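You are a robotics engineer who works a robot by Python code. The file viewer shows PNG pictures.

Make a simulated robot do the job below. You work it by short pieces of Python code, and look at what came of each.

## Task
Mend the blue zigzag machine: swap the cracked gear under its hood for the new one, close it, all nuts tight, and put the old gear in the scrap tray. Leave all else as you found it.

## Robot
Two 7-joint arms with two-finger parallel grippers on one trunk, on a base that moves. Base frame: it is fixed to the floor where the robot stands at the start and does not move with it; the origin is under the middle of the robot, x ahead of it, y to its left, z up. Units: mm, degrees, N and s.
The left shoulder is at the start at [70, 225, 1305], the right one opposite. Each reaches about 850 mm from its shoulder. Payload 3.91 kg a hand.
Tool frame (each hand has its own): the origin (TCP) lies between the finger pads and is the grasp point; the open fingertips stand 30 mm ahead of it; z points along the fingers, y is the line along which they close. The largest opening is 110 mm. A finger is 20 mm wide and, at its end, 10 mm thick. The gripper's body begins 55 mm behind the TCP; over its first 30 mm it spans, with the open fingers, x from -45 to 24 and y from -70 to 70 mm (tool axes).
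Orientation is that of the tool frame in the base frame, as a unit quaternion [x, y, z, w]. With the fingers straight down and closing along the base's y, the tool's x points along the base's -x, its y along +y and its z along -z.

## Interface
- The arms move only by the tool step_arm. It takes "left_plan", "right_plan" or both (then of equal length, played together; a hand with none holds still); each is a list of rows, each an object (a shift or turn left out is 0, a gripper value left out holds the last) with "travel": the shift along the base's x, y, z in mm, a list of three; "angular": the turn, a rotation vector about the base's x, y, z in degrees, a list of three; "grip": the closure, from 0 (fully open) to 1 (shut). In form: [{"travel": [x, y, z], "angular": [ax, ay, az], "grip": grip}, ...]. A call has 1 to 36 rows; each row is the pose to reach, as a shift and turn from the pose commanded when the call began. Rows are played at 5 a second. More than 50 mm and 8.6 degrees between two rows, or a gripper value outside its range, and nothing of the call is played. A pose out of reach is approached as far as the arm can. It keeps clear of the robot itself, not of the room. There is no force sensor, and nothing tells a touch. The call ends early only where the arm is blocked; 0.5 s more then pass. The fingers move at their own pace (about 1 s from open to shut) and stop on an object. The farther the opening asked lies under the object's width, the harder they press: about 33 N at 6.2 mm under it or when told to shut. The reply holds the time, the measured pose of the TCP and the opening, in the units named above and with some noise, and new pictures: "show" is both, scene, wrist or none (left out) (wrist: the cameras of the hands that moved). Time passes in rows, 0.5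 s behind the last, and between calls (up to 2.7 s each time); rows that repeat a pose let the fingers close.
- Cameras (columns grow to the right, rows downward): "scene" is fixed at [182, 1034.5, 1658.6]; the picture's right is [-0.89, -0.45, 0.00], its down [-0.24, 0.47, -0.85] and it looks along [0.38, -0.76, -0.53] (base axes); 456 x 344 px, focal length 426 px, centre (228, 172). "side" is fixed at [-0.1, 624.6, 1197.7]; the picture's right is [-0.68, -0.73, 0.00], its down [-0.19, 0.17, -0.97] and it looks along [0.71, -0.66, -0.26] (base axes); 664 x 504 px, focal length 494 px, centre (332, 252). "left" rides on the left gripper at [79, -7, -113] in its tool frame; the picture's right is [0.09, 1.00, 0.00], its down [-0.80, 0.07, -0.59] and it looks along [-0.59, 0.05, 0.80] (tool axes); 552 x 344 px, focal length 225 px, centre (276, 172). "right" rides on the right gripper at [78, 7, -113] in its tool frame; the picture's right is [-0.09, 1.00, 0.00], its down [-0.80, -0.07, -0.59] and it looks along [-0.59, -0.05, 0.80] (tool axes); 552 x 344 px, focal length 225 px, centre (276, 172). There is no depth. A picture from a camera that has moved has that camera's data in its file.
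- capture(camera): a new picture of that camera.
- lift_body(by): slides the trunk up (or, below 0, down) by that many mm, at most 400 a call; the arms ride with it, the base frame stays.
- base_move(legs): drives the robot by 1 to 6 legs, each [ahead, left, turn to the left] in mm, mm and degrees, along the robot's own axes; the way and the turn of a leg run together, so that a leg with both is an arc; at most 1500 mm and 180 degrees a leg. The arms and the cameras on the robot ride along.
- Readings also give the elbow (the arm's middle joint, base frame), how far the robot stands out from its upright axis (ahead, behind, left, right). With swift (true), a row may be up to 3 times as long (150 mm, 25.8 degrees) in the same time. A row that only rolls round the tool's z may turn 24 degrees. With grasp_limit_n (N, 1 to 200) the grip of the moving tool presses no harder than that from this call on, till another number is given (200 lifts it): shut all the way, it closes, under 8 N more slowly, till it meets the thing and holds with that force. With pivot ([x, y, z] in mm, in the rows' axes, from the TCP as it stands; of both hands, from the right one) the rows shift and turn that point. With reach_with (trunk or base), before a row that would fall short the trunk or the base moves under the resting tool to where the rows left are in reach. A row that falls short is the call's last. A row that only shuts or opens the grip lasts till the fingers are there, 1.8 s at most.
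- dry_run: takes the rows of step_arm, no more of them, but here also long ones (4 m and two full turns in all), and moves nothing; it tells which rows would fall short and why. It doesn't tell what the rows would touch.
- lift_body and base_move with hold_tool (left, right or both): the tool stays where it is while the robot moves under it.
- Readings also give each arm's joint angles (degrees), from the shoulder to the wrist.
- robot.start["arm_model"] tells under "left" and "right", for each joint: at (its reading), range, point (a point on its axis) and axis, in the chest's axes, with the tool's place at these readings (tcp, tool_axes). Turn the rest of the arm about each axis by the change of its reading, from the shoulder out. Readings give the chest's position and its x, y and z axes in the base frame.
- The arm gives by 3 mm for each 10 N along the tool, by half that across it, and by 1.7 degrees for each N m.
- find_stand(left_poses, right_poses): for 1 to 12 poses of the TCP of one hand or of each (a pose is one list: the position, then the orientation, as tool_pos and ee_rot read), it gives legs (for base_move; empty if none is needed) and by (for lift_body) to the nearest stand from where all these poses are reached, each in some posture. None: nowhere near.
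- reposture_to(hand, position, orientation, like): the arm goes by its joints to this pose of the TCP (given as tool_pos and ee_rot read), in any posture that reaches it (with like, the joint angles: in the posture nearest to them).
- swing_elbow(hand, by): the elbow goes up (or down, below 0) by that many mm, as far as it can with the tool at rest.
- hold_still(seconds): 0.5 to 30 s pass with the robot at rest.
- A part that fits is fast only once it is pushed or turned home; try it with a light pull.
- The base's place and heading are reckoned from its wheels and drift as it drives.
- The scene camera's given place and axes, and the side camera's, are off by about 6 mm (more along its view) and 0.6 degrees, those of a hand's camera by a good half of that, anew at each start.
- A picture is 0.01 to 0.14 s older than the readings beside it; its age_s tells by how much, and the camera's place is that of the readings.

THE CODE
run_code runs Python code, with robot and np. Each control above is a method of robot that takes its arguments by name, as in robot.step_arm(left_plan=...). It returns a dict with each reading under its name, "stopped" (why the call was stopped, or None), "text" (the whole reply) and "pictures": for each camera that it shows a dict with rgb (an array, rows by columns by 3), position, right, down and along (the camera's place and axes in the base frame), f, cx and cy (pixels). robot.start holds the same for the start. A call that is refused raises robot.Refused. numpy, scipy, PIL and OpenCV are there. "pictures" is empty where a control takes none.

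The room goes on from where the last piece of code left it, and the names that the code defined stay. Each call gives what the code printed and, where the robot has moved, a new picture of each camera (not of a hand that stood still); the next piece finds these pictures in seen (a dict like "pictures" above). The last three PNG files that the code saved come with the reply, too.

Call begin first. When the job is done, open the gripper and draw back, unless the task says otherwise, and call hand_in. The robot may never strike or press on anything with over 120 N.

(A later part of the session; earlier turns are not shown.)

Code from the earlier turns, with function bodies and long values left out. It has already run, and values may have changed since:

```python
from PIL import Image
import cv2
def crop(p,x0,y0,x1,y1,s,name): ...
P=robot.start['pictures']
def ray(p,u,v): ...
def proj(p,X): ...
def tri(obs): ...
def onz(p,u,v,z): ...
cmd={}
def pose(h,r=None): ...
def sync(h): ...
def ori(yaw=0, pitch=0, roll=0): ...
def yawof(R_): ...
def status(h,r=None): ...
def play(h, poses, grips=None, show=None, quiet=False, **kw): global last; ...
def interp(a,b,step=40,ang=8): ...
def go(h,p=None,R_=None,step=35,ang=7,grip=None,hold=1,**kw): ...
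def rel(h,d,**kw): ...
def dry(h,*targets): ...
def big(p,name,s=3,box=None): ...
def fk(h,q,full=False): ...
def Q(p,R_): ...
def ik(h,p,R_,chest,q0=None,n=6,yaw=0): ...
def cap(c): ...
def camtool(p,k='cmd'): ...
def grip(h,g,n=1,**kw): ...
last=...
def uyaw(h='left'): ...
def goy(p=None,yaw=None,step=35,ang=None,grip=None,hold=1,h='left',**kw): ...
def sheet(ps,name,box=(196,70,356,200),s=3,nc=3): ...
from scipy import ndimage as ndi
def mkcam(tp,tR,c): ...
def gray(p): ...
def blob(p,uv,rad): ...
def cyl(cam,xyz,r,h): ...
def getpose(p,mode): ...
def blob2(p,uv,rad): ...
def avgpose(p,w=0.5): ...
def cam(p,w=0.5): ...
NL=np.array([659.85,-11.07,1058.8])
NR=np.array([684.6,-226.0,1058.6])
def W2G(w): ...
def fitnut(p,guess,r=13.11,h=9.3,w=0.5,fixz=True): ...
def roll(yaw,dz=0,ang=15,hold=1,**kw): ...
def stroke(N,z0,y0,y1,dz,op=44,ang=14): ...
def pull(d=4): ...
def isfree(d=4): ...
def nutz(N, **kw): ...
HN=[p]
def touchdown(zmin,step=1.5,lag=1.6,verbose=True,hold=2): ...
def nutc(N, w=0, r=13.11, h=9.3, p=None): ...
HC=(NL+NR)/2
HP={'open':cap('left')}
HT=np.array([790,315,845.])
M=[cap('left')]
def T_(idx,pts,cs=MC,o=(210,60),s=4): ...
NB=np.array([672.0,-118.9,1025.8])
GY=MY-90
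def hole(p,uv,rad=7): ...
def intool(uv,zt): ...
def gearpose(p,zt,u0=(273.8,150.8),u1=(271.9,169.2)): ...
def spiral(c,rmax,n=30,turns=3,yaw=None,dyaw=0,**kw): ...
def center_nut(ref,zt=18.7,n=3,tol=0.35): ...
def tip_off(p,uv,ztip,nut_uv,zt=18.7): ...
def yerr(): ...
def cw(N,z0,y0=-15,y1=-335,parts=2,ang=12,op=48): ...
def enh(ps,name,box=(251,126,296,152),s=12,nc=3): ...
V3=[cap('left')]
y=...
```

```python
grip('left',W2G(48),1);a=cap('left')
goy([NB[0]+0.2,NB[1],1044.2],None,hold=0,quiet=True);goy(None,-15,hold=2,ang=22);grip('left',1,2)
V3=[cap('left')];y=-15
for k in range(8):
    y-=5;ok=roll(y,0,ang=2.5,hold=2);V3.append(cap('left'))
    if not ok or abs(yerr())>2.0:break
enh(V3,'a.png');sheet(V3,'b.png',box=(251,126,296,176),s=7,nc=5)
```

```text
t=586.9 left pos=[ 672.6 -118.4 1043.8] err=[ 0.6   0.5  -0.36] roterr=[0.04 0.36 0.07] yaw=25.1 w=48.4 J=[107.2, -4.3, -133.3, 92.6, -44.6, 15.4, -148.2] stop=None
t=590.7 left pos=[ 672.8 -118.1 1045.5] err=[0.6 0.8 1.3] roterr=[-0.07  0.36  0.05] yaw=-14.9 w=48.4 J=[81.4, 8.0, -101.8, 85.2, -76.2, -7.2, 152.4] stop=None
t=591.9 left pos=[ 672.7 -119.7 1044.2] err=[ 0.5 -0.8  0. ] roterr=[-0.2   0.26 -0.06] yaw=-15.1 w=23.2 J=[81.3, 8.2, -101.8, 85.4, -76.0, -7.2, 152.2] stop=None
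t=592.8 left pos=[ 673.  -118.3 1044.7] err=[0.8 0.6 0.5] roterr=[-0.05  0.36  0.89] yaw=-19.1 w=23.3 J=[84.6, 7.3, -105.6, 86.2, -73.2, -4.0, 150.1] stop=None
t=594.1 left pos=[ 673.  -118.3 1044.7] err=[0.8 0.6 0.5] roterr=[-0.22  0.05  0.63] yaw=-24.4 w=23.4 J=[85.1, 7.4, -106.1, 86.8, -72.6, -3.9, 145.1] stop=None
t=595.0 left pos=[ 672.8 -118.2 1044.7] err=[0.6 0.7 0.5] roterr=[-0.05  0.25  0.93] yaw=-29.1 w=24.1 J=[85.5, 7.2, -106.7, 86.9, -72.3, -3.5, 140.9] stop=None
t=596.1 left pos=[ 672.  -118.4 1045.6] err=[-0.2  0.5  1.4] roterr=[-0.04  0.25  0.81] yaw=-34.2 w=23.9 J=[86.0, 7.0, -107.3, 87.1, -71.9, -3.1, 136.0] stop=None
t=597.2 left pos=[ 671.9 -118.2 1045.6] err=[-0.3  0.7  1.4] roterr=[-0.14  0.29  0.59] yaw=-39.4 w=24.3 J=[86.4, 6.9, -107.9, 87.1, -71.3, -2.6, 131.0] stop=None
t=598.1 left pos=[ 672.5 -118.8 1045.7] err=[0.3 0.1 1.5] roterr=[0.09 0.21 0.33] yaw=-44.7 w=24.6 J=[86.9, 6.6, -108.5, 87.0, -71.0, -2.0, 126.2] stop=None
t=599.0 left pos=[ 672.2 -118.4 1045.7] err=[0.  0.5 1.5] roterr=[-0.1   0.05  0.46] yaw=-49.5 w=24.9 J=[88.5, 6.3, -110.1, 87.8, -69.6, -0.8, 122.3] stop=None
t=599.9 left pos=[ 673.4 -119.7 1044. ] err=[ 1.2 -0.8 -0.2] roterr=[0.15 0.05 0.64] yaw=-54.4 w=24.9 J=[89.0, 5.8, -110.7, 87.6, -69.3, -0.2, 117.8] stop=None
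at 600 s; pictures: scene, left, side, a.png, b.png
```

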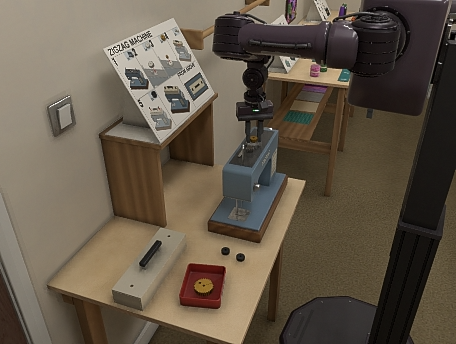

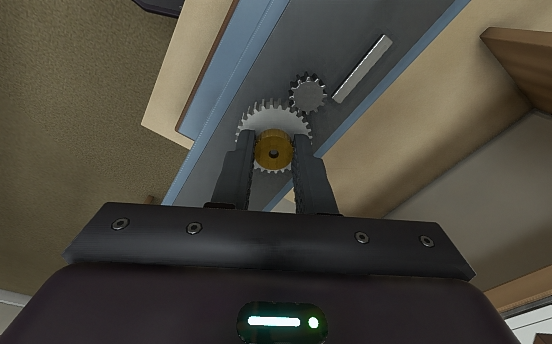

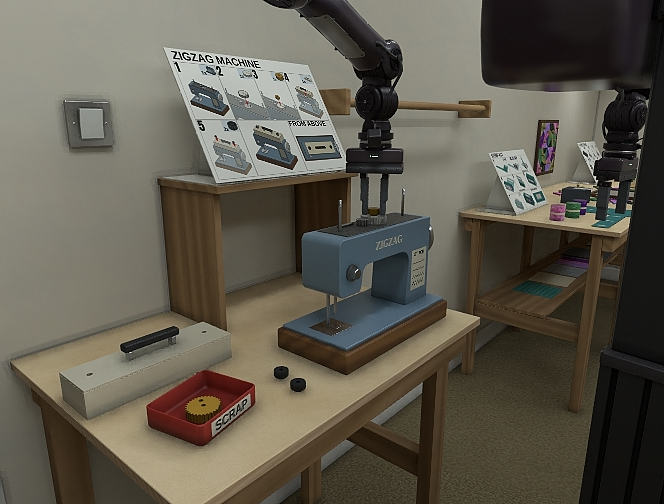

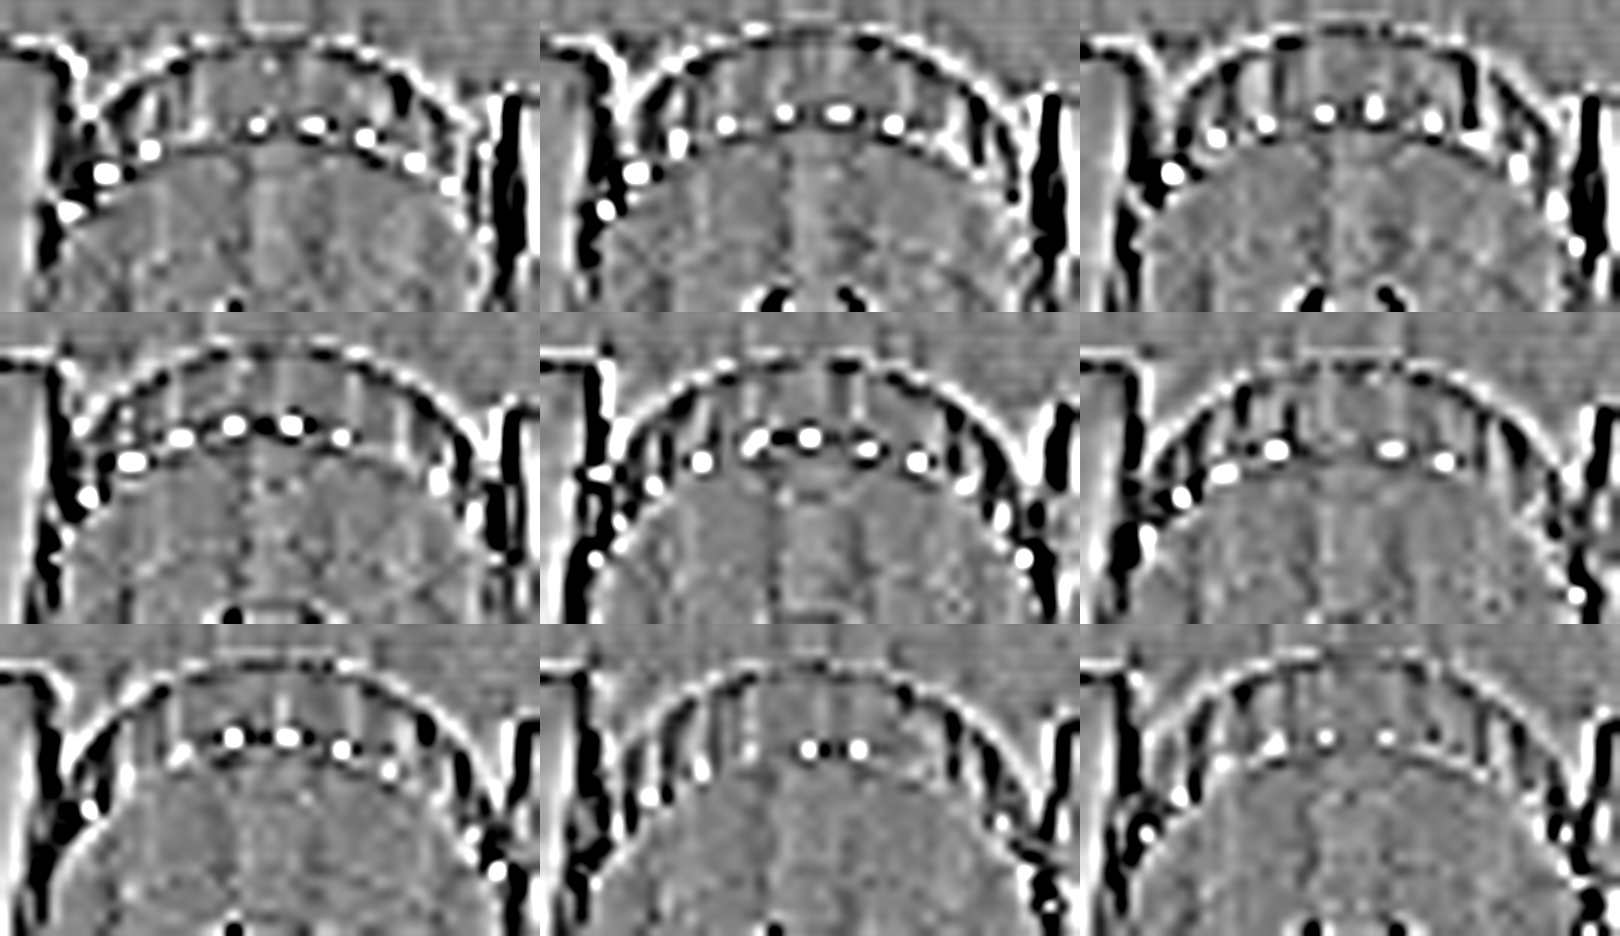

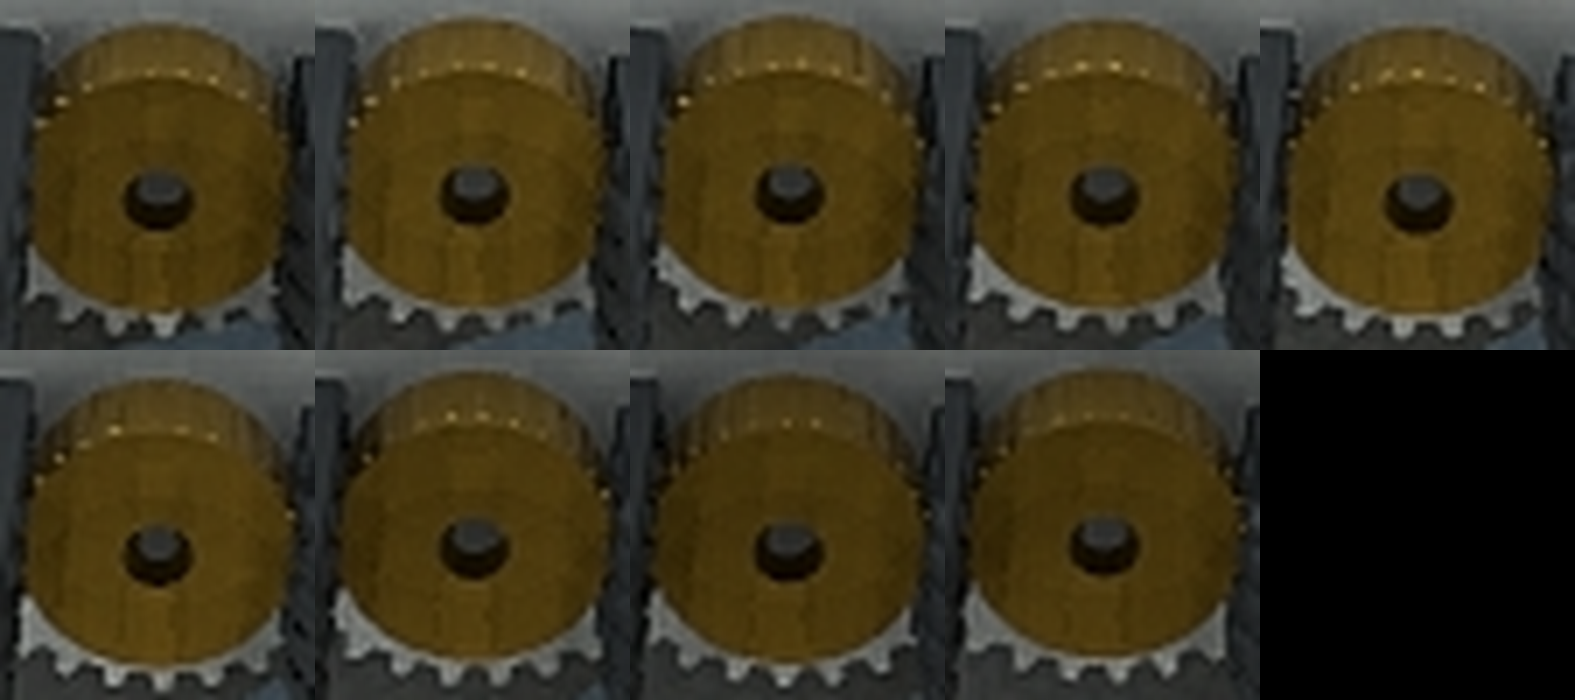

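```python
grip('left',W2G(60),1)
goy([HC[0],HC[1],1115],-83.4,step=12,hold=3,quiet=True);M2=[cap('left')]
goy(None,-174,hold=3,quiet=True);M2.append(cap('left'))
goy(None,-264,hold=3,quiet=True);M2.append(cap('left'))
sheet([M[0],M[3],M[4]]+M2,'a.png',box=(230,65,320,150),s=6,nc=3)
goy(None,GY,hold=0,quiet=True)
ok=goy([680,150,1140],GY,hold=0,quiet=True,grip=W2G(50)) and goy([760,280,1020],hold=0,quiet=True) and goy([790,315,900],hold=1,quiet=True) and goy(HT,GY,step=10,hold=3)
p=cap('left');sheet([HP['open'],HP['table_open'],p],'b.png',box=(230,50,330,215),s=5,nc=3)
```

```text
t=601.8 left pos=[ 673.6 -118.5 1043.9] err=[ 1.4  0.4 -0.3] roterr=[0.26 0.25 0.13] yaw=-54.9 w=59.9 J=[89.0, 5.7, -110.8, 87.3, -69.2, 0.0, 117.0] stop=None
t=618.0 left pos=[788.9 316.3 845.6] err=[-1.1  1.3  0.6] roterr=[0.07 0.25 0.4 ] yaw=-83.0 w=49.6 J=[58.7, 19.7, -131.7, 14.3, -39.1, 33.8, 30.0] stop=None
at 618 s; pictures: scene, left, side, a.png, b.png
```

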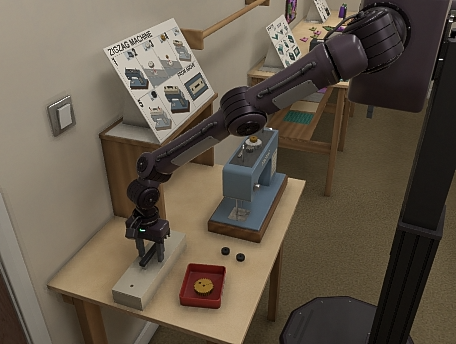

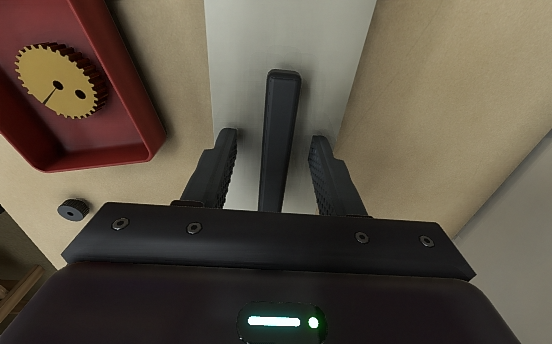

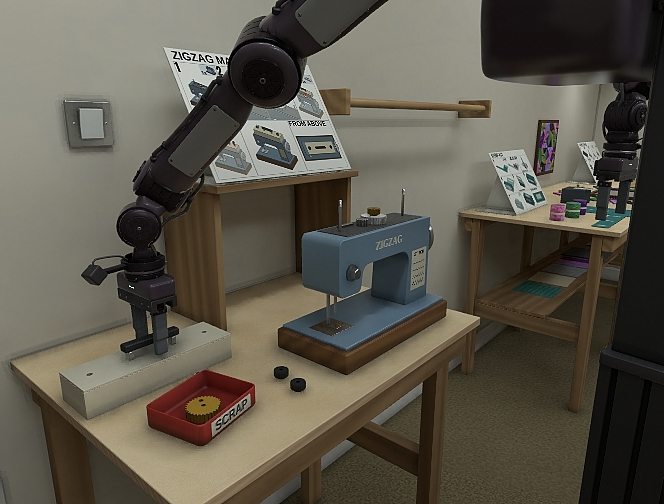

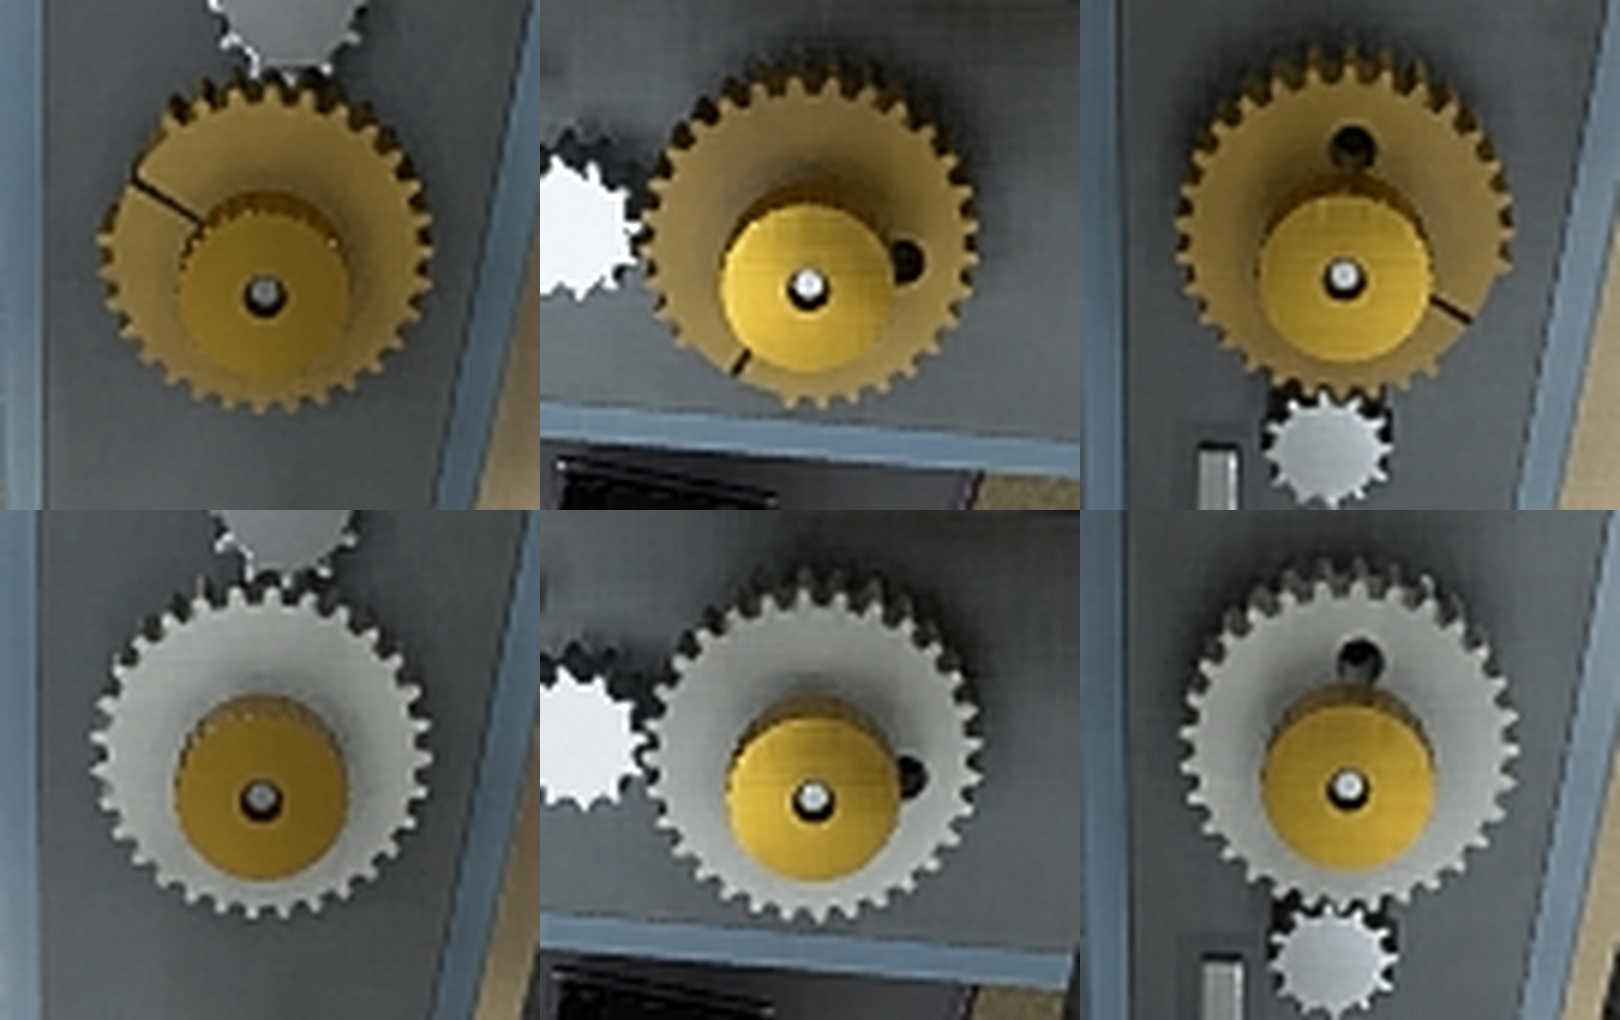

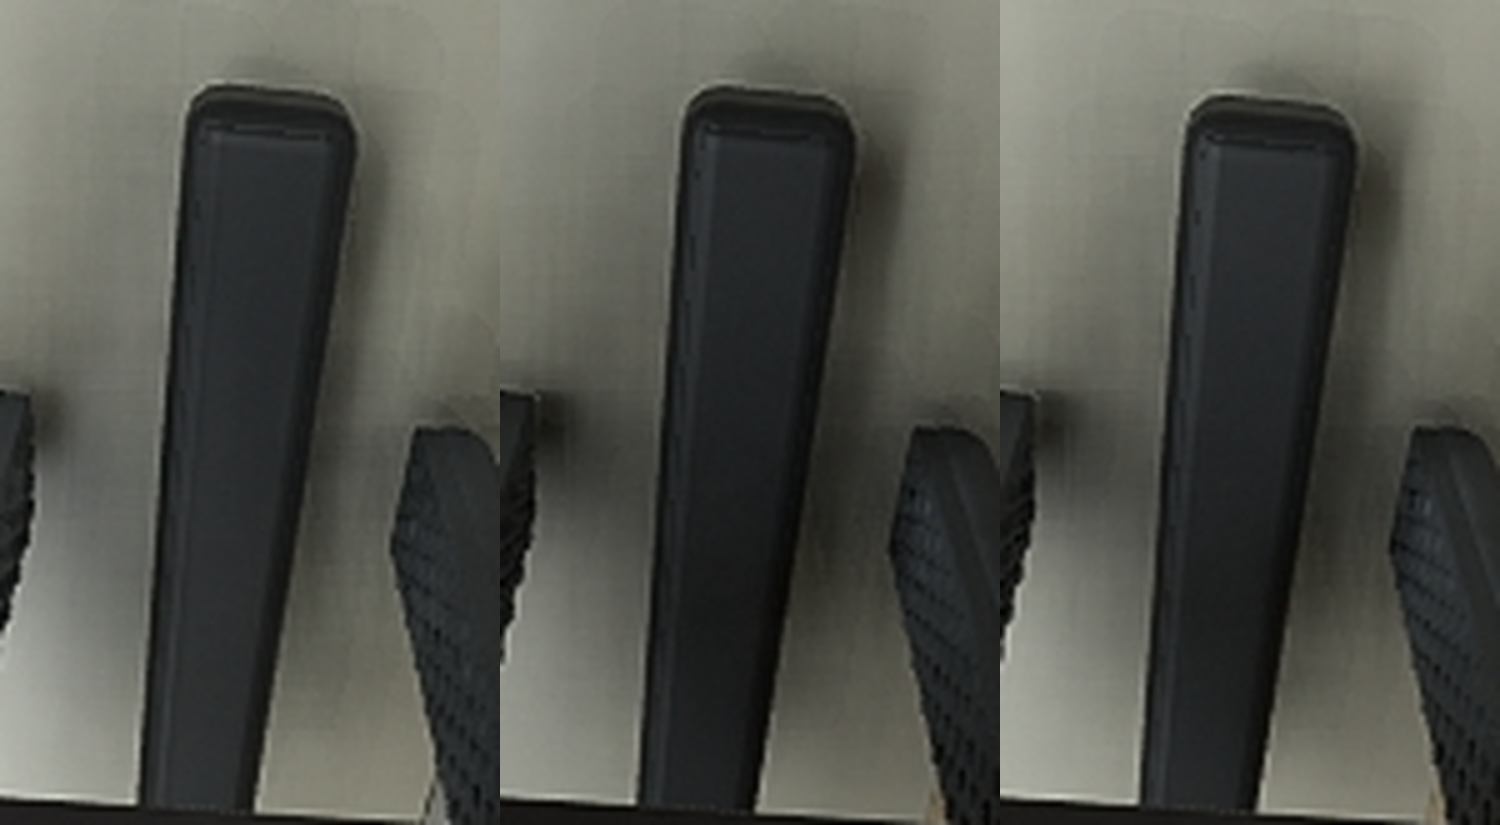

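```python
def shift(a,b,box,m=5):
    # where the patch of a lies in b (pixels)
    s=8;x0,y0,x1,y1=box
    A=cv2.resize(gray(a)[y0:y1,x0:x1].astype(np.float32),None,fx=s,fy=s,interpolation=cv2.INTER_CUBIC)
    B_=cv2.resize(gray(b)[y0-m:y1+m,x0-m:x1+m].astype(np.float32),None,fx=s,fy=s,interpolation=cv2.INTER_CUBIC)
    r=cv2.matchTemplate(B_,A,cv2.TM_CCOEFF_NORMED);_,v,_,loc=cv2.minMaxLoc(r)
    return np.array(loc)/s-m,round(v,3)
HB=(260,62,305,90)
print(shift(HP[95],p,HB))
rel('left',cmd['left'][1].apply([-0.9,0.6,0]),hold=3,quiet=True);print(shift(HP[95],cap('left'),HB))
grip('left',1,2);print(shift(HP[95],cap('left'),HB))
rel('left',[0,0,30],step=6,hold=2);p=cap('left');print(shift(HP[95],p,HB),shift(HP[95],p,(250,170,290,205)))
sheet([HP[95],p],'b.png',box=(190,0,380,215),s=4,nc=2)
```

```text
(array([1.88, 2.75]), 0.981)
(array([0.25, 1.62]), 0.979)
t=620.0 left pos=[791.3 314.4 845.7] err=[0.6  0.23 0.7 ] roterr=[0.06 0.41 0.33] yaw=-83.1 w=17.5 J=[59.0, 19.7, -133.6, 14.8, -37.8, 34.7, 31.9] stop=None
(array([-0.12,  1.38]), 0.98)
t=621.7 left pos=[791.3 314.7 876.1] err=[0.6  0.53 1.1 ] roterr=[0.21 0.58 0.33] yaw=-83.1 w=17.5 J=[67.0, 29.1, -124.7, 32.7, -45.0, 22.9, 26.7] stop=None
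(array([-0.12,  1.38]), 0.984) (array([0.12, 0.25]), 0.958)
at 622 s; pictures: scene, left, side, b.png
```

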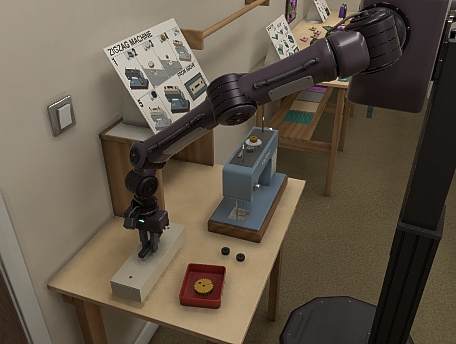

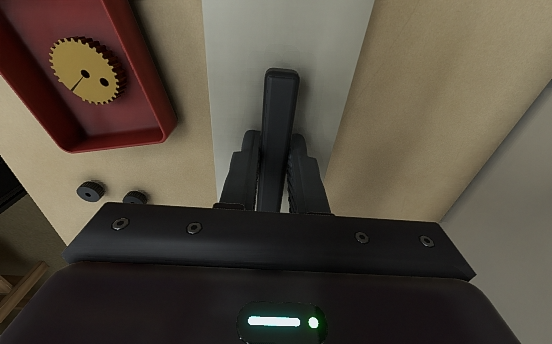

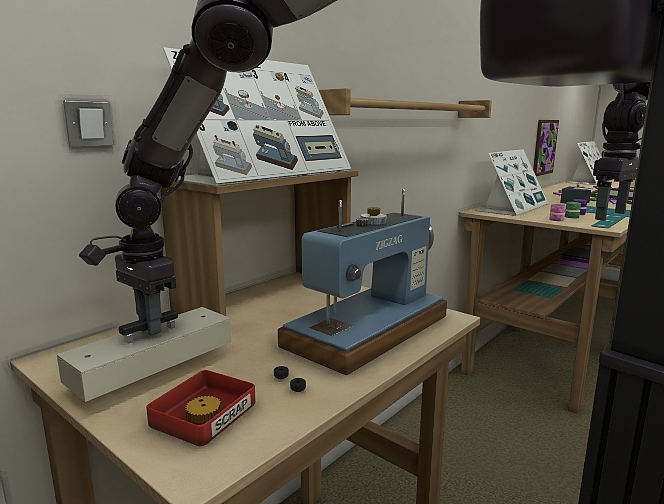

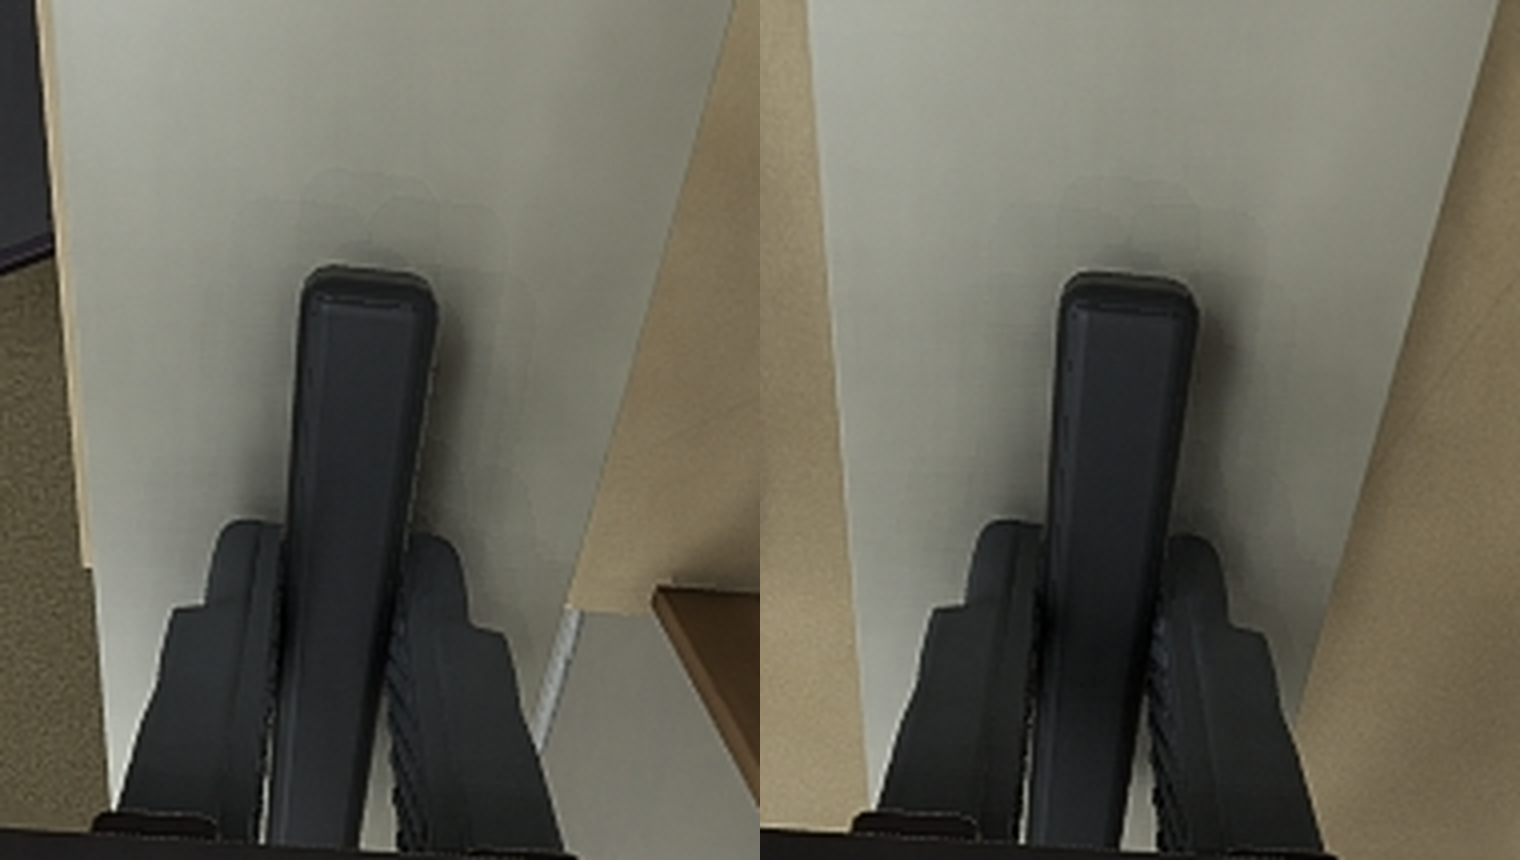

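```python
HG2=np.array([672.0,-117.9,1082.])
ok=goy([790,315,1010],step=25,hold=0,quiet=True) and goy([690,315,1180],step=25,hold=0,quiet=True) and goy(HG2+[0,0,95],step=25,hold=3)
a=cap('left');big(cap('side'),'b.png',7,(290,120,450,260))
goy(HG2+[0,0,40],step=8,hold=3);b=cap('left')
goy(HG2+[0,0,21],step=5,hold=3);c=cap('left')
for k,p in((95,a),(40,b)):print(k,shift(HP[k],p,HB),shift(HP[k],p,(345,135,420,195)),shift(HP[k],p,(110,20,195,80)))
big(cap('side'),'c.png',7,(290,140,450,260))
```

```text
t=630.6 left pos=[ 674.5 -116.3 1176.1] err=[ 2.5  1.6 -0.9] roterr=[-0.18  0.31 -0.25] yaw=-83.7 w=17.5 J=[109.9, 7.7, -110.6, 97.4, -69.6, 17.4, 95.8] stop=None
t=632.6 left pos=[ 671.4 -117.1 1122.1] err=[-0.6  0.8  0.1] roterr=[-0.18  0.31 -0.25] yaw=-83.7 w=17.5 J=[104.3, 5.8, -114.9, 95.4, -65.2, 12.1, 95.7] stop=None
t=634.1 left pos=[ 672.9 -117.4 1102.9] err=[ 0.9  0.5 -0.1] roterr=[-0.18  0.31 -0.25] yaw=-83.7 w=17.5 J=[102.6, 4.9, -117.1, 94.3, -63.0, 10.8, 95.6] stop=None
95 (array([-0.25,  1.38]), 0.99) (array([-0.5 , -0.75]), 0.998) (array([-0.5,  0. ]), 0.982)
40 (array([-0.25,  1.38]), 0.991) (array([ 0.12, -1.25]), 0.998) (array([-0.25, -0.38]), 0.974)
at 634 s; pictures: scene, left, side, b.png, c.png
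```

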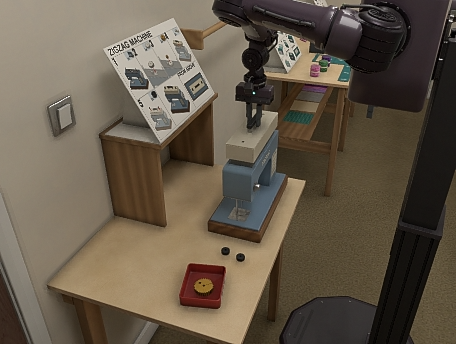

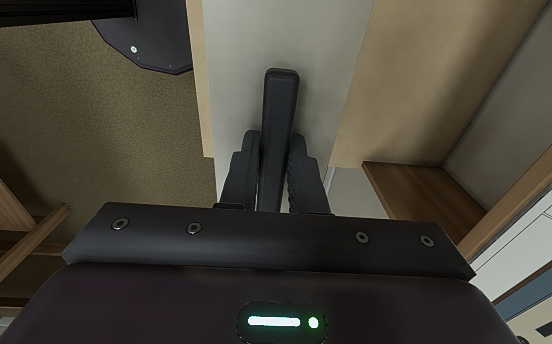

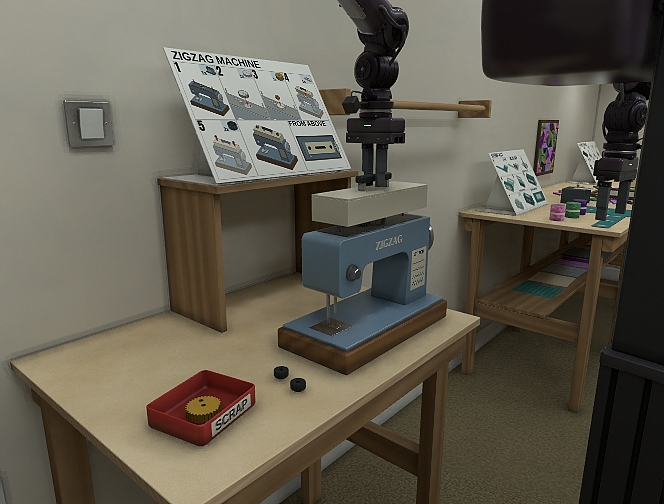

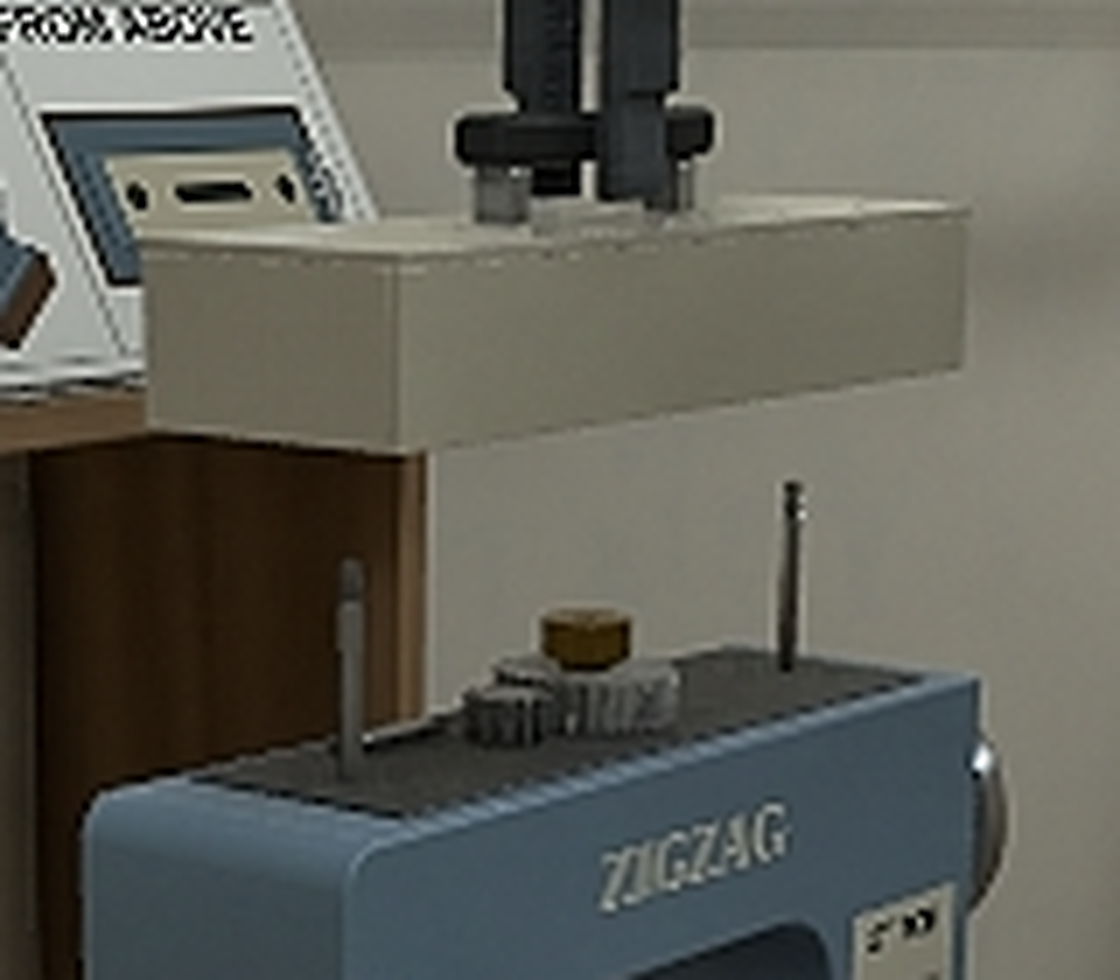

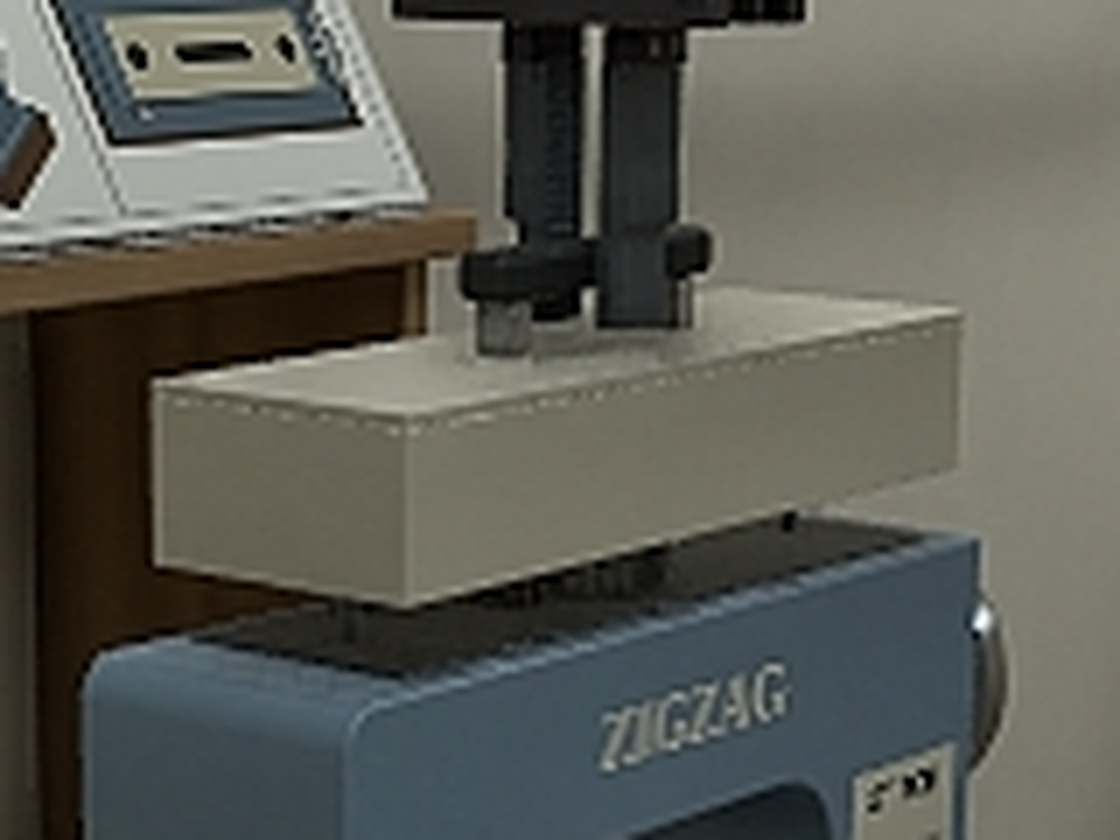

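```python
HY=GY+0.25
goy(HG2+[0,-0.5,18],HY,step=3,hold=2)
lg=touchdown(1078,step=1.5)
p=cap('left');print(shift(HP[0],p,HB),shift(HP[0],p,(345,145,420,200)),shift(HP[0],p,(110,20,195,80)))
big(cap('side'),'c.png',7,(290,140,450,260))
```

```text
t=635.0 left pos=[ 672.6 -118.3 1099.4] err=[ 0.6  0.1 -0.6] roterr=[-0.11  0.4   0.08] yaw=-83.1 w=17.5 J=[102.3, 4.6, -117.1, 93.9, -63.0, 10.7, 96.0] stop=None
[(np.float64(1098.5), np.float64(1097.8)), (np.float64(1097.0), np.float64(1097.1)), (np.float64(1095.5), np.float64(1095.7)), (np.float64(1094.0), np.float64(1093.9)), (np.float64(1092.5), np.float64(1093.0)), (np.float64(1091.0), np.float64(1090.9)), (np.float64(1089.5), np.float64(1090.2)), (np.float64(1088.0), np.float64(1088.2)), (np.float64(1086.5), np.float64(1087.3)), (np.float64(1085.0), np.float64(1085.1)), (np.float64(1083.5), np.float64(1084.5)), (np.float64(1082.0), np.float64(1082.8)), (np.float64(1080.5), np.float64(1081.6)), (np.float64(1079.0), np.float64(1080.4))]
(array([-0.25,  1.38]), 0.991) (array([-1.  ,  0.88]), 0.998) (array([-1.12, -0.25]), 0.991)
at 645 s; pictures: scene, left, side, c.png
```

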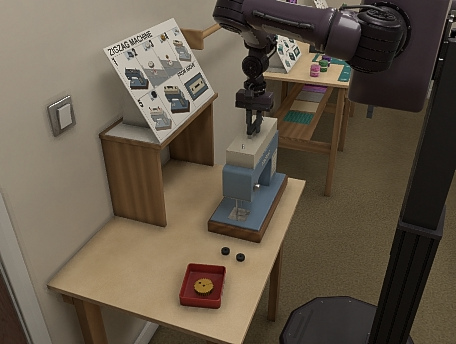

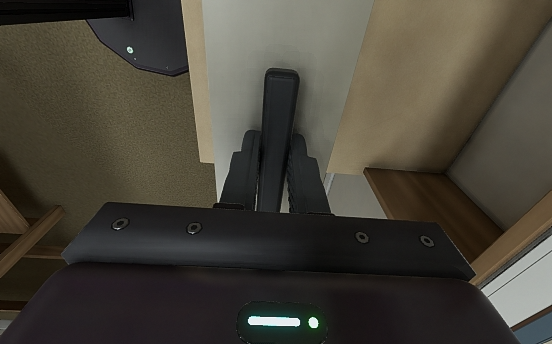

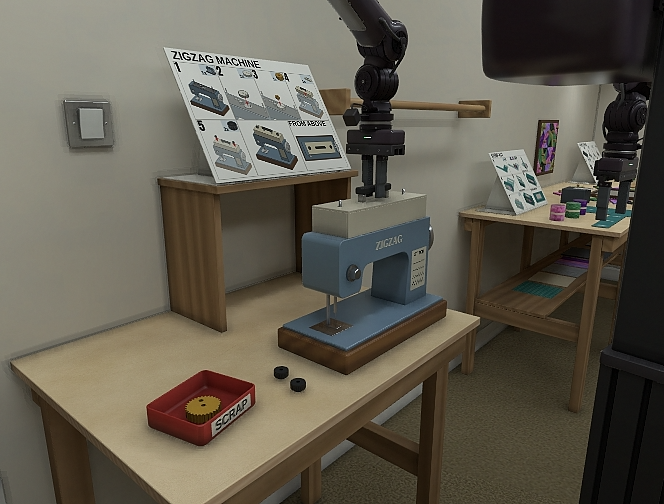

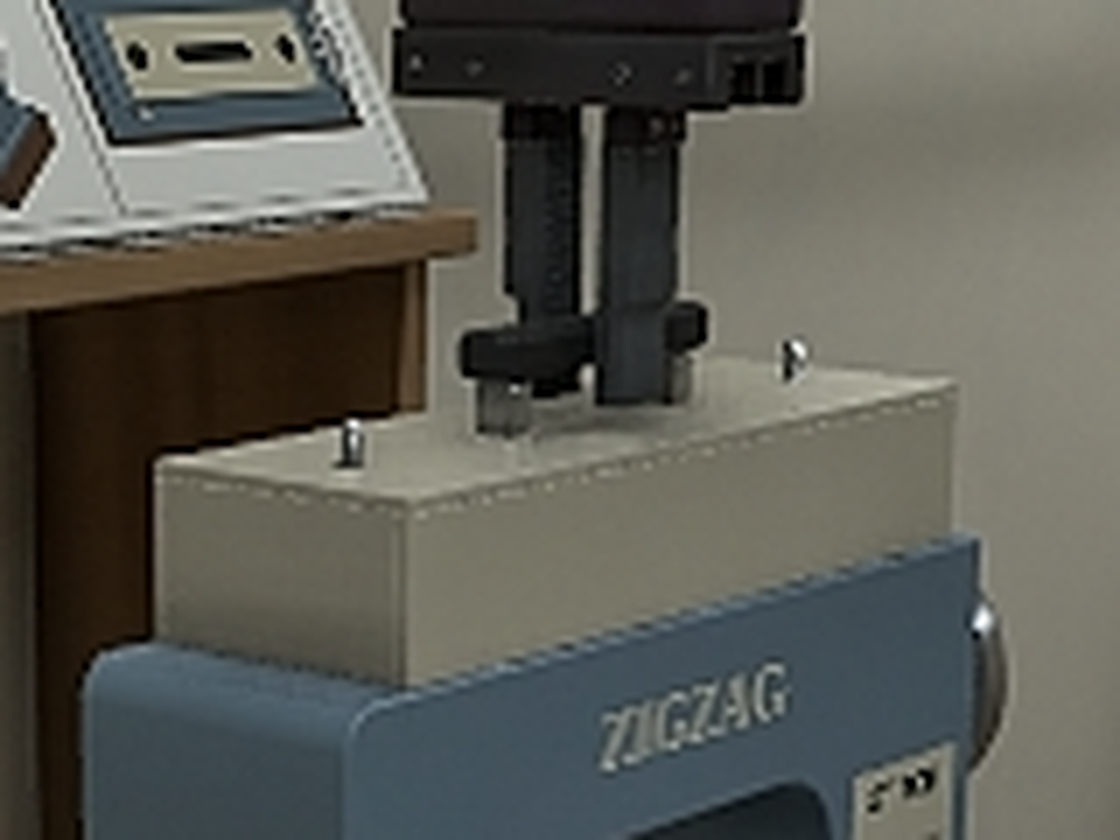

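```python
rel('left',[0,0,2],hold=1);grip('left',W2G(50),1)
goy([HC[0],HC[1],1135],GY,step=12,hold=0,quiet=True)
goy([NR[0],NR[1],1126],-15,hold=3);SRp=cap('left')
goy([NL[0],NL[1],1135],-15,hold=0,quiet=True);goy([NL[0],NL[1],1126],-15,hold=3);SLp=cap('left')
sheet([HN[0],HN[1],SLp,SRp],'a.png',box=(215,75,345,145),s=6,nc=2)
s=cap('side')
d=np.abs(gray(s)-gray(P['side']))[170:390,260:460]
sheet([P['side'],s],'b.png',box=(295,175,445,255),s=6,nc=2)
```

```text
t=645.3 left pos=[ 674.1 -117.1 1080.7] err=[ 2.1  1.3 -0.3] roterr=[-0.02  0.32 -0.01] yaw=-83.2 w=17.5 J=[100.0, 3.9, -118.4, 92.2, -61.8, 9.2, 95.1] stop=None
t=646.3 left pos=[ 673.8 -118.9 1082.6] err=[ 1.8 -0.5  1.6] roterr=[ 0.13  0.49 -0.01] yaw=-83.2 w=49.4 J=[100.0, 3.9, -118.3, 92.0, -62.0, 9.4, 95.0] stop=None
t=650.1 left pos=[ 685.5 -225.6 1124.8] err=[ 0.9  0.4 -1.2] roterr=[0.04 0.34 0.05] yaw=-14.9 w=49.4 J=[94.5, -13.0, -104.8, 68.1, -76.8, 10.1, 156.9] stop=None
t=653.0 left pos=[ 661.8   -9.8 1127.7] err=[1.95 1.27 1.7 ] roterr=[-0.1   0.13 -0.06] yaw=-15.1 w=49.4 J=[101.6, 27.5, -111.4, 109.5, -71.5, 4.5, 156.1] stop=None
at 653 s; pictures: scene, left, side, a.png, b.png
```

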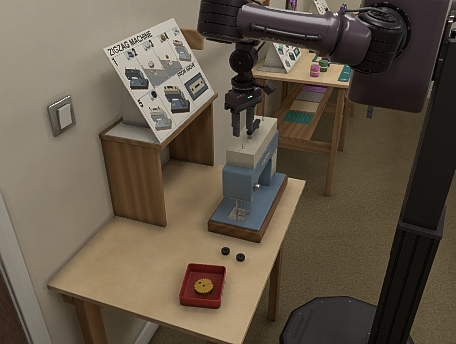

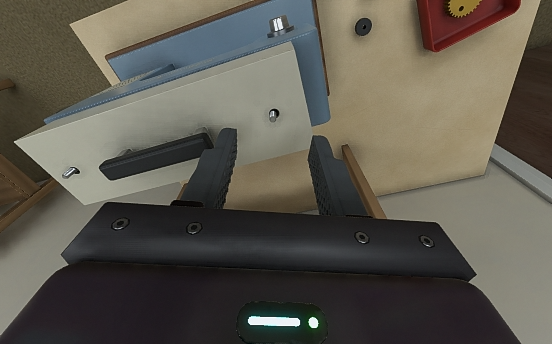

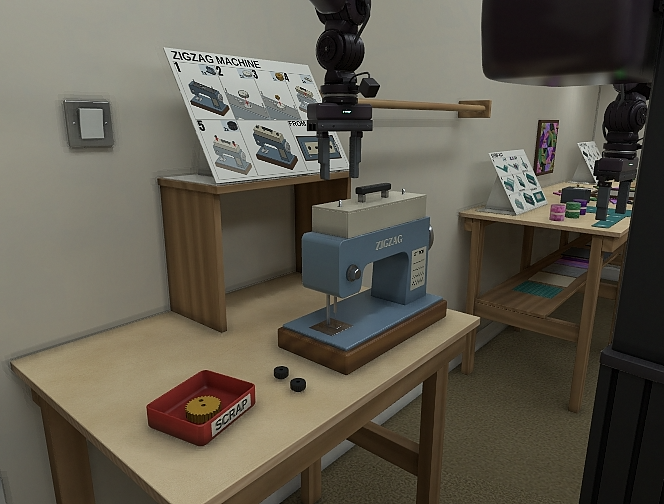

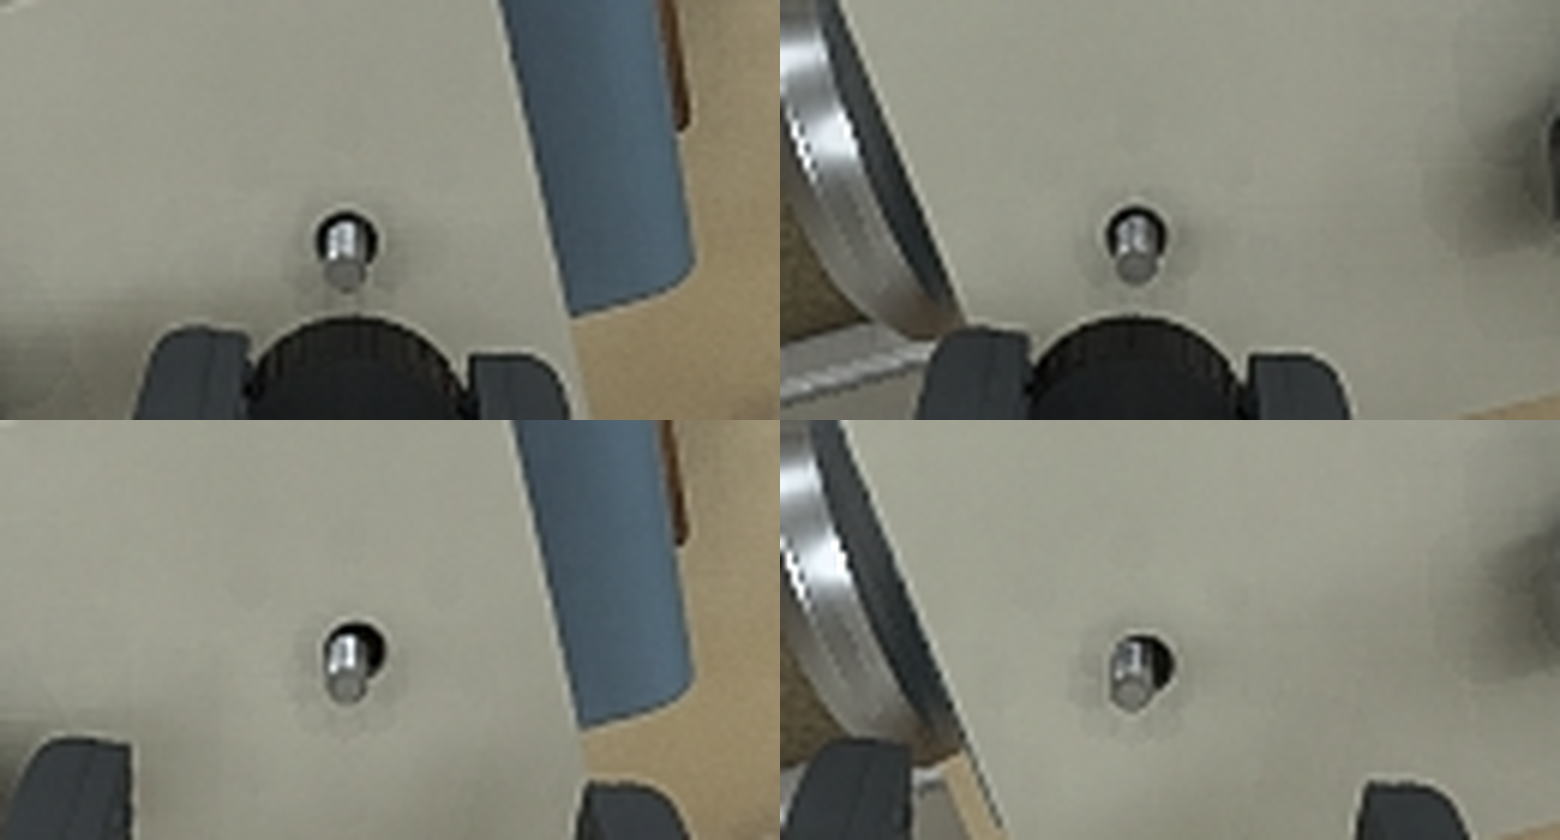

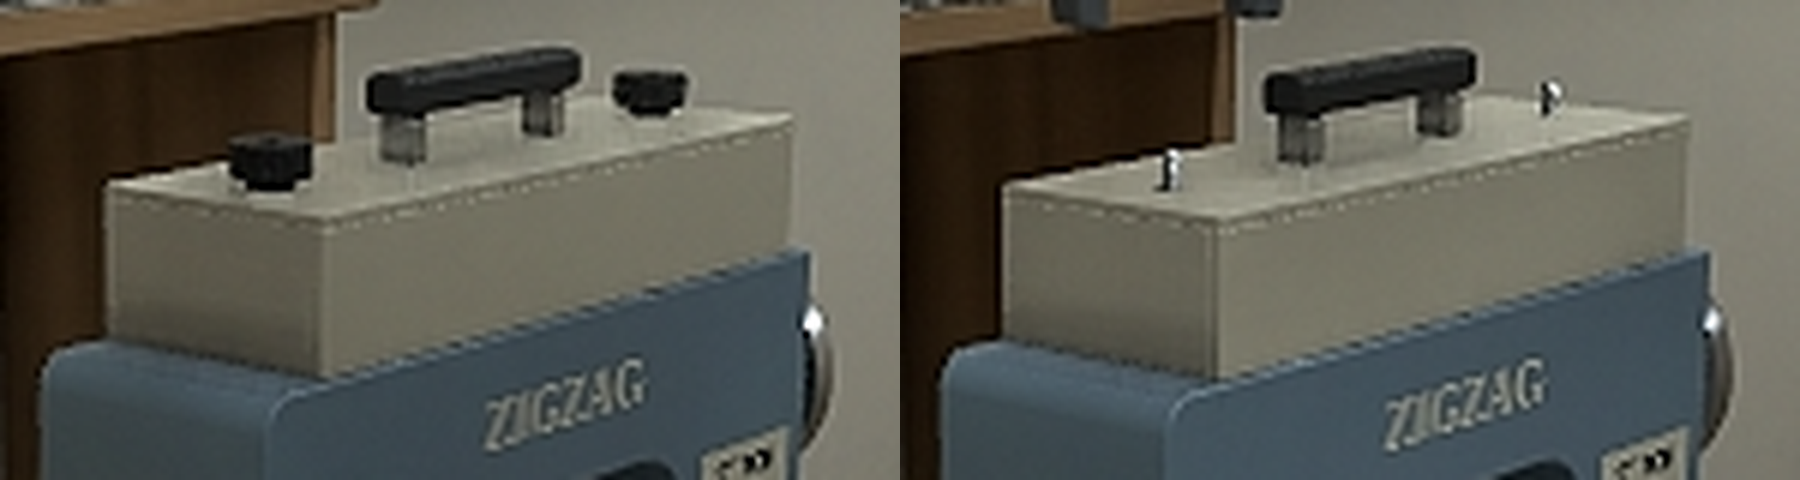

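```python
goy([HC[0],HC[1],1135],GY,hold=0,quiet=True);goy([672.0,-118.2,1081.5],GY,step=10,hold=3)
grip('left',1,2)
c=cmd['left'][0].copy();d=np.array([0.15,-1.25,0]);R_=cmd['left'][1]
play('left',[(c+[0,0,1.5],R_),(c+[0,0,2],R_),(c+[0,0,2]+d,R_),(c+[0,0,2]+d,R_),(c+[0,0,1]+d,R_),(c+[0,0,-0.3]+d,R_),(c+[0,0,-0.3]+d,R_)])
grip('left',W2G(50),1)
goy([HC[0],HC[1],1135],GY,step=12,hold=0,quiet=True)
goy([NR[0],NR[1],1126],-15,hold=3,quiet=True);SRp=cap('left')
goy([NL[0],NL[1],1135],-15,hold=0,quiet=True);goy([NL[0],NL[1],1126],-15,hold=3,quiet=True);SLp=cap('left')
sheet([HN[0],HN[1],SLp,SRp],'a.png',box=(245,95,305,135),s=12,nc=2)
```

```text
t=657.1 left pos=[ 672.6 -117.7 1082.5] err=[0.6 0.5 1. ] roterr=[-0.17  0.15  0.24] yaw=-83.2 w=49.4 J=[99.5, 4.2, -118.0, 92.3, -62.2, 8.6, 94.8] stop=None
t=658.3 left pos=[ 672.3 -117.2 1082.4] err=[0.3 1.  0.9] roterr=[-0.01  0.16  0.24] yaw=-83.2 w=17.5 J=[100.8, 3.7, -118.9, 92.6, -61.2, 9.8, 95.6] stop=None
t=659.8 left pos=[ 673.6 -118.5 1082.6] err=[1.45 0.95 1.4 ] roterr=[-0.01  0.16  0.24] yaw=-83.2 w=17.5 J=[100.8, 3.5, -118.8, 92.4, -61.3, 9.8, 95.5] stop=None
t=660.6 left pos=[ 671.3 -118.6 1082.2] err=[-0.85  0.85  1.  ] roterr=[0.07 0.25 0.24] yaw=-83.2 w=49.8 J=[100.7, 3.5, -118.9, 92.5, -61.3, 9.7, 95.6] stop=None
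at 668 s; pictures: scene, side, a.png
```

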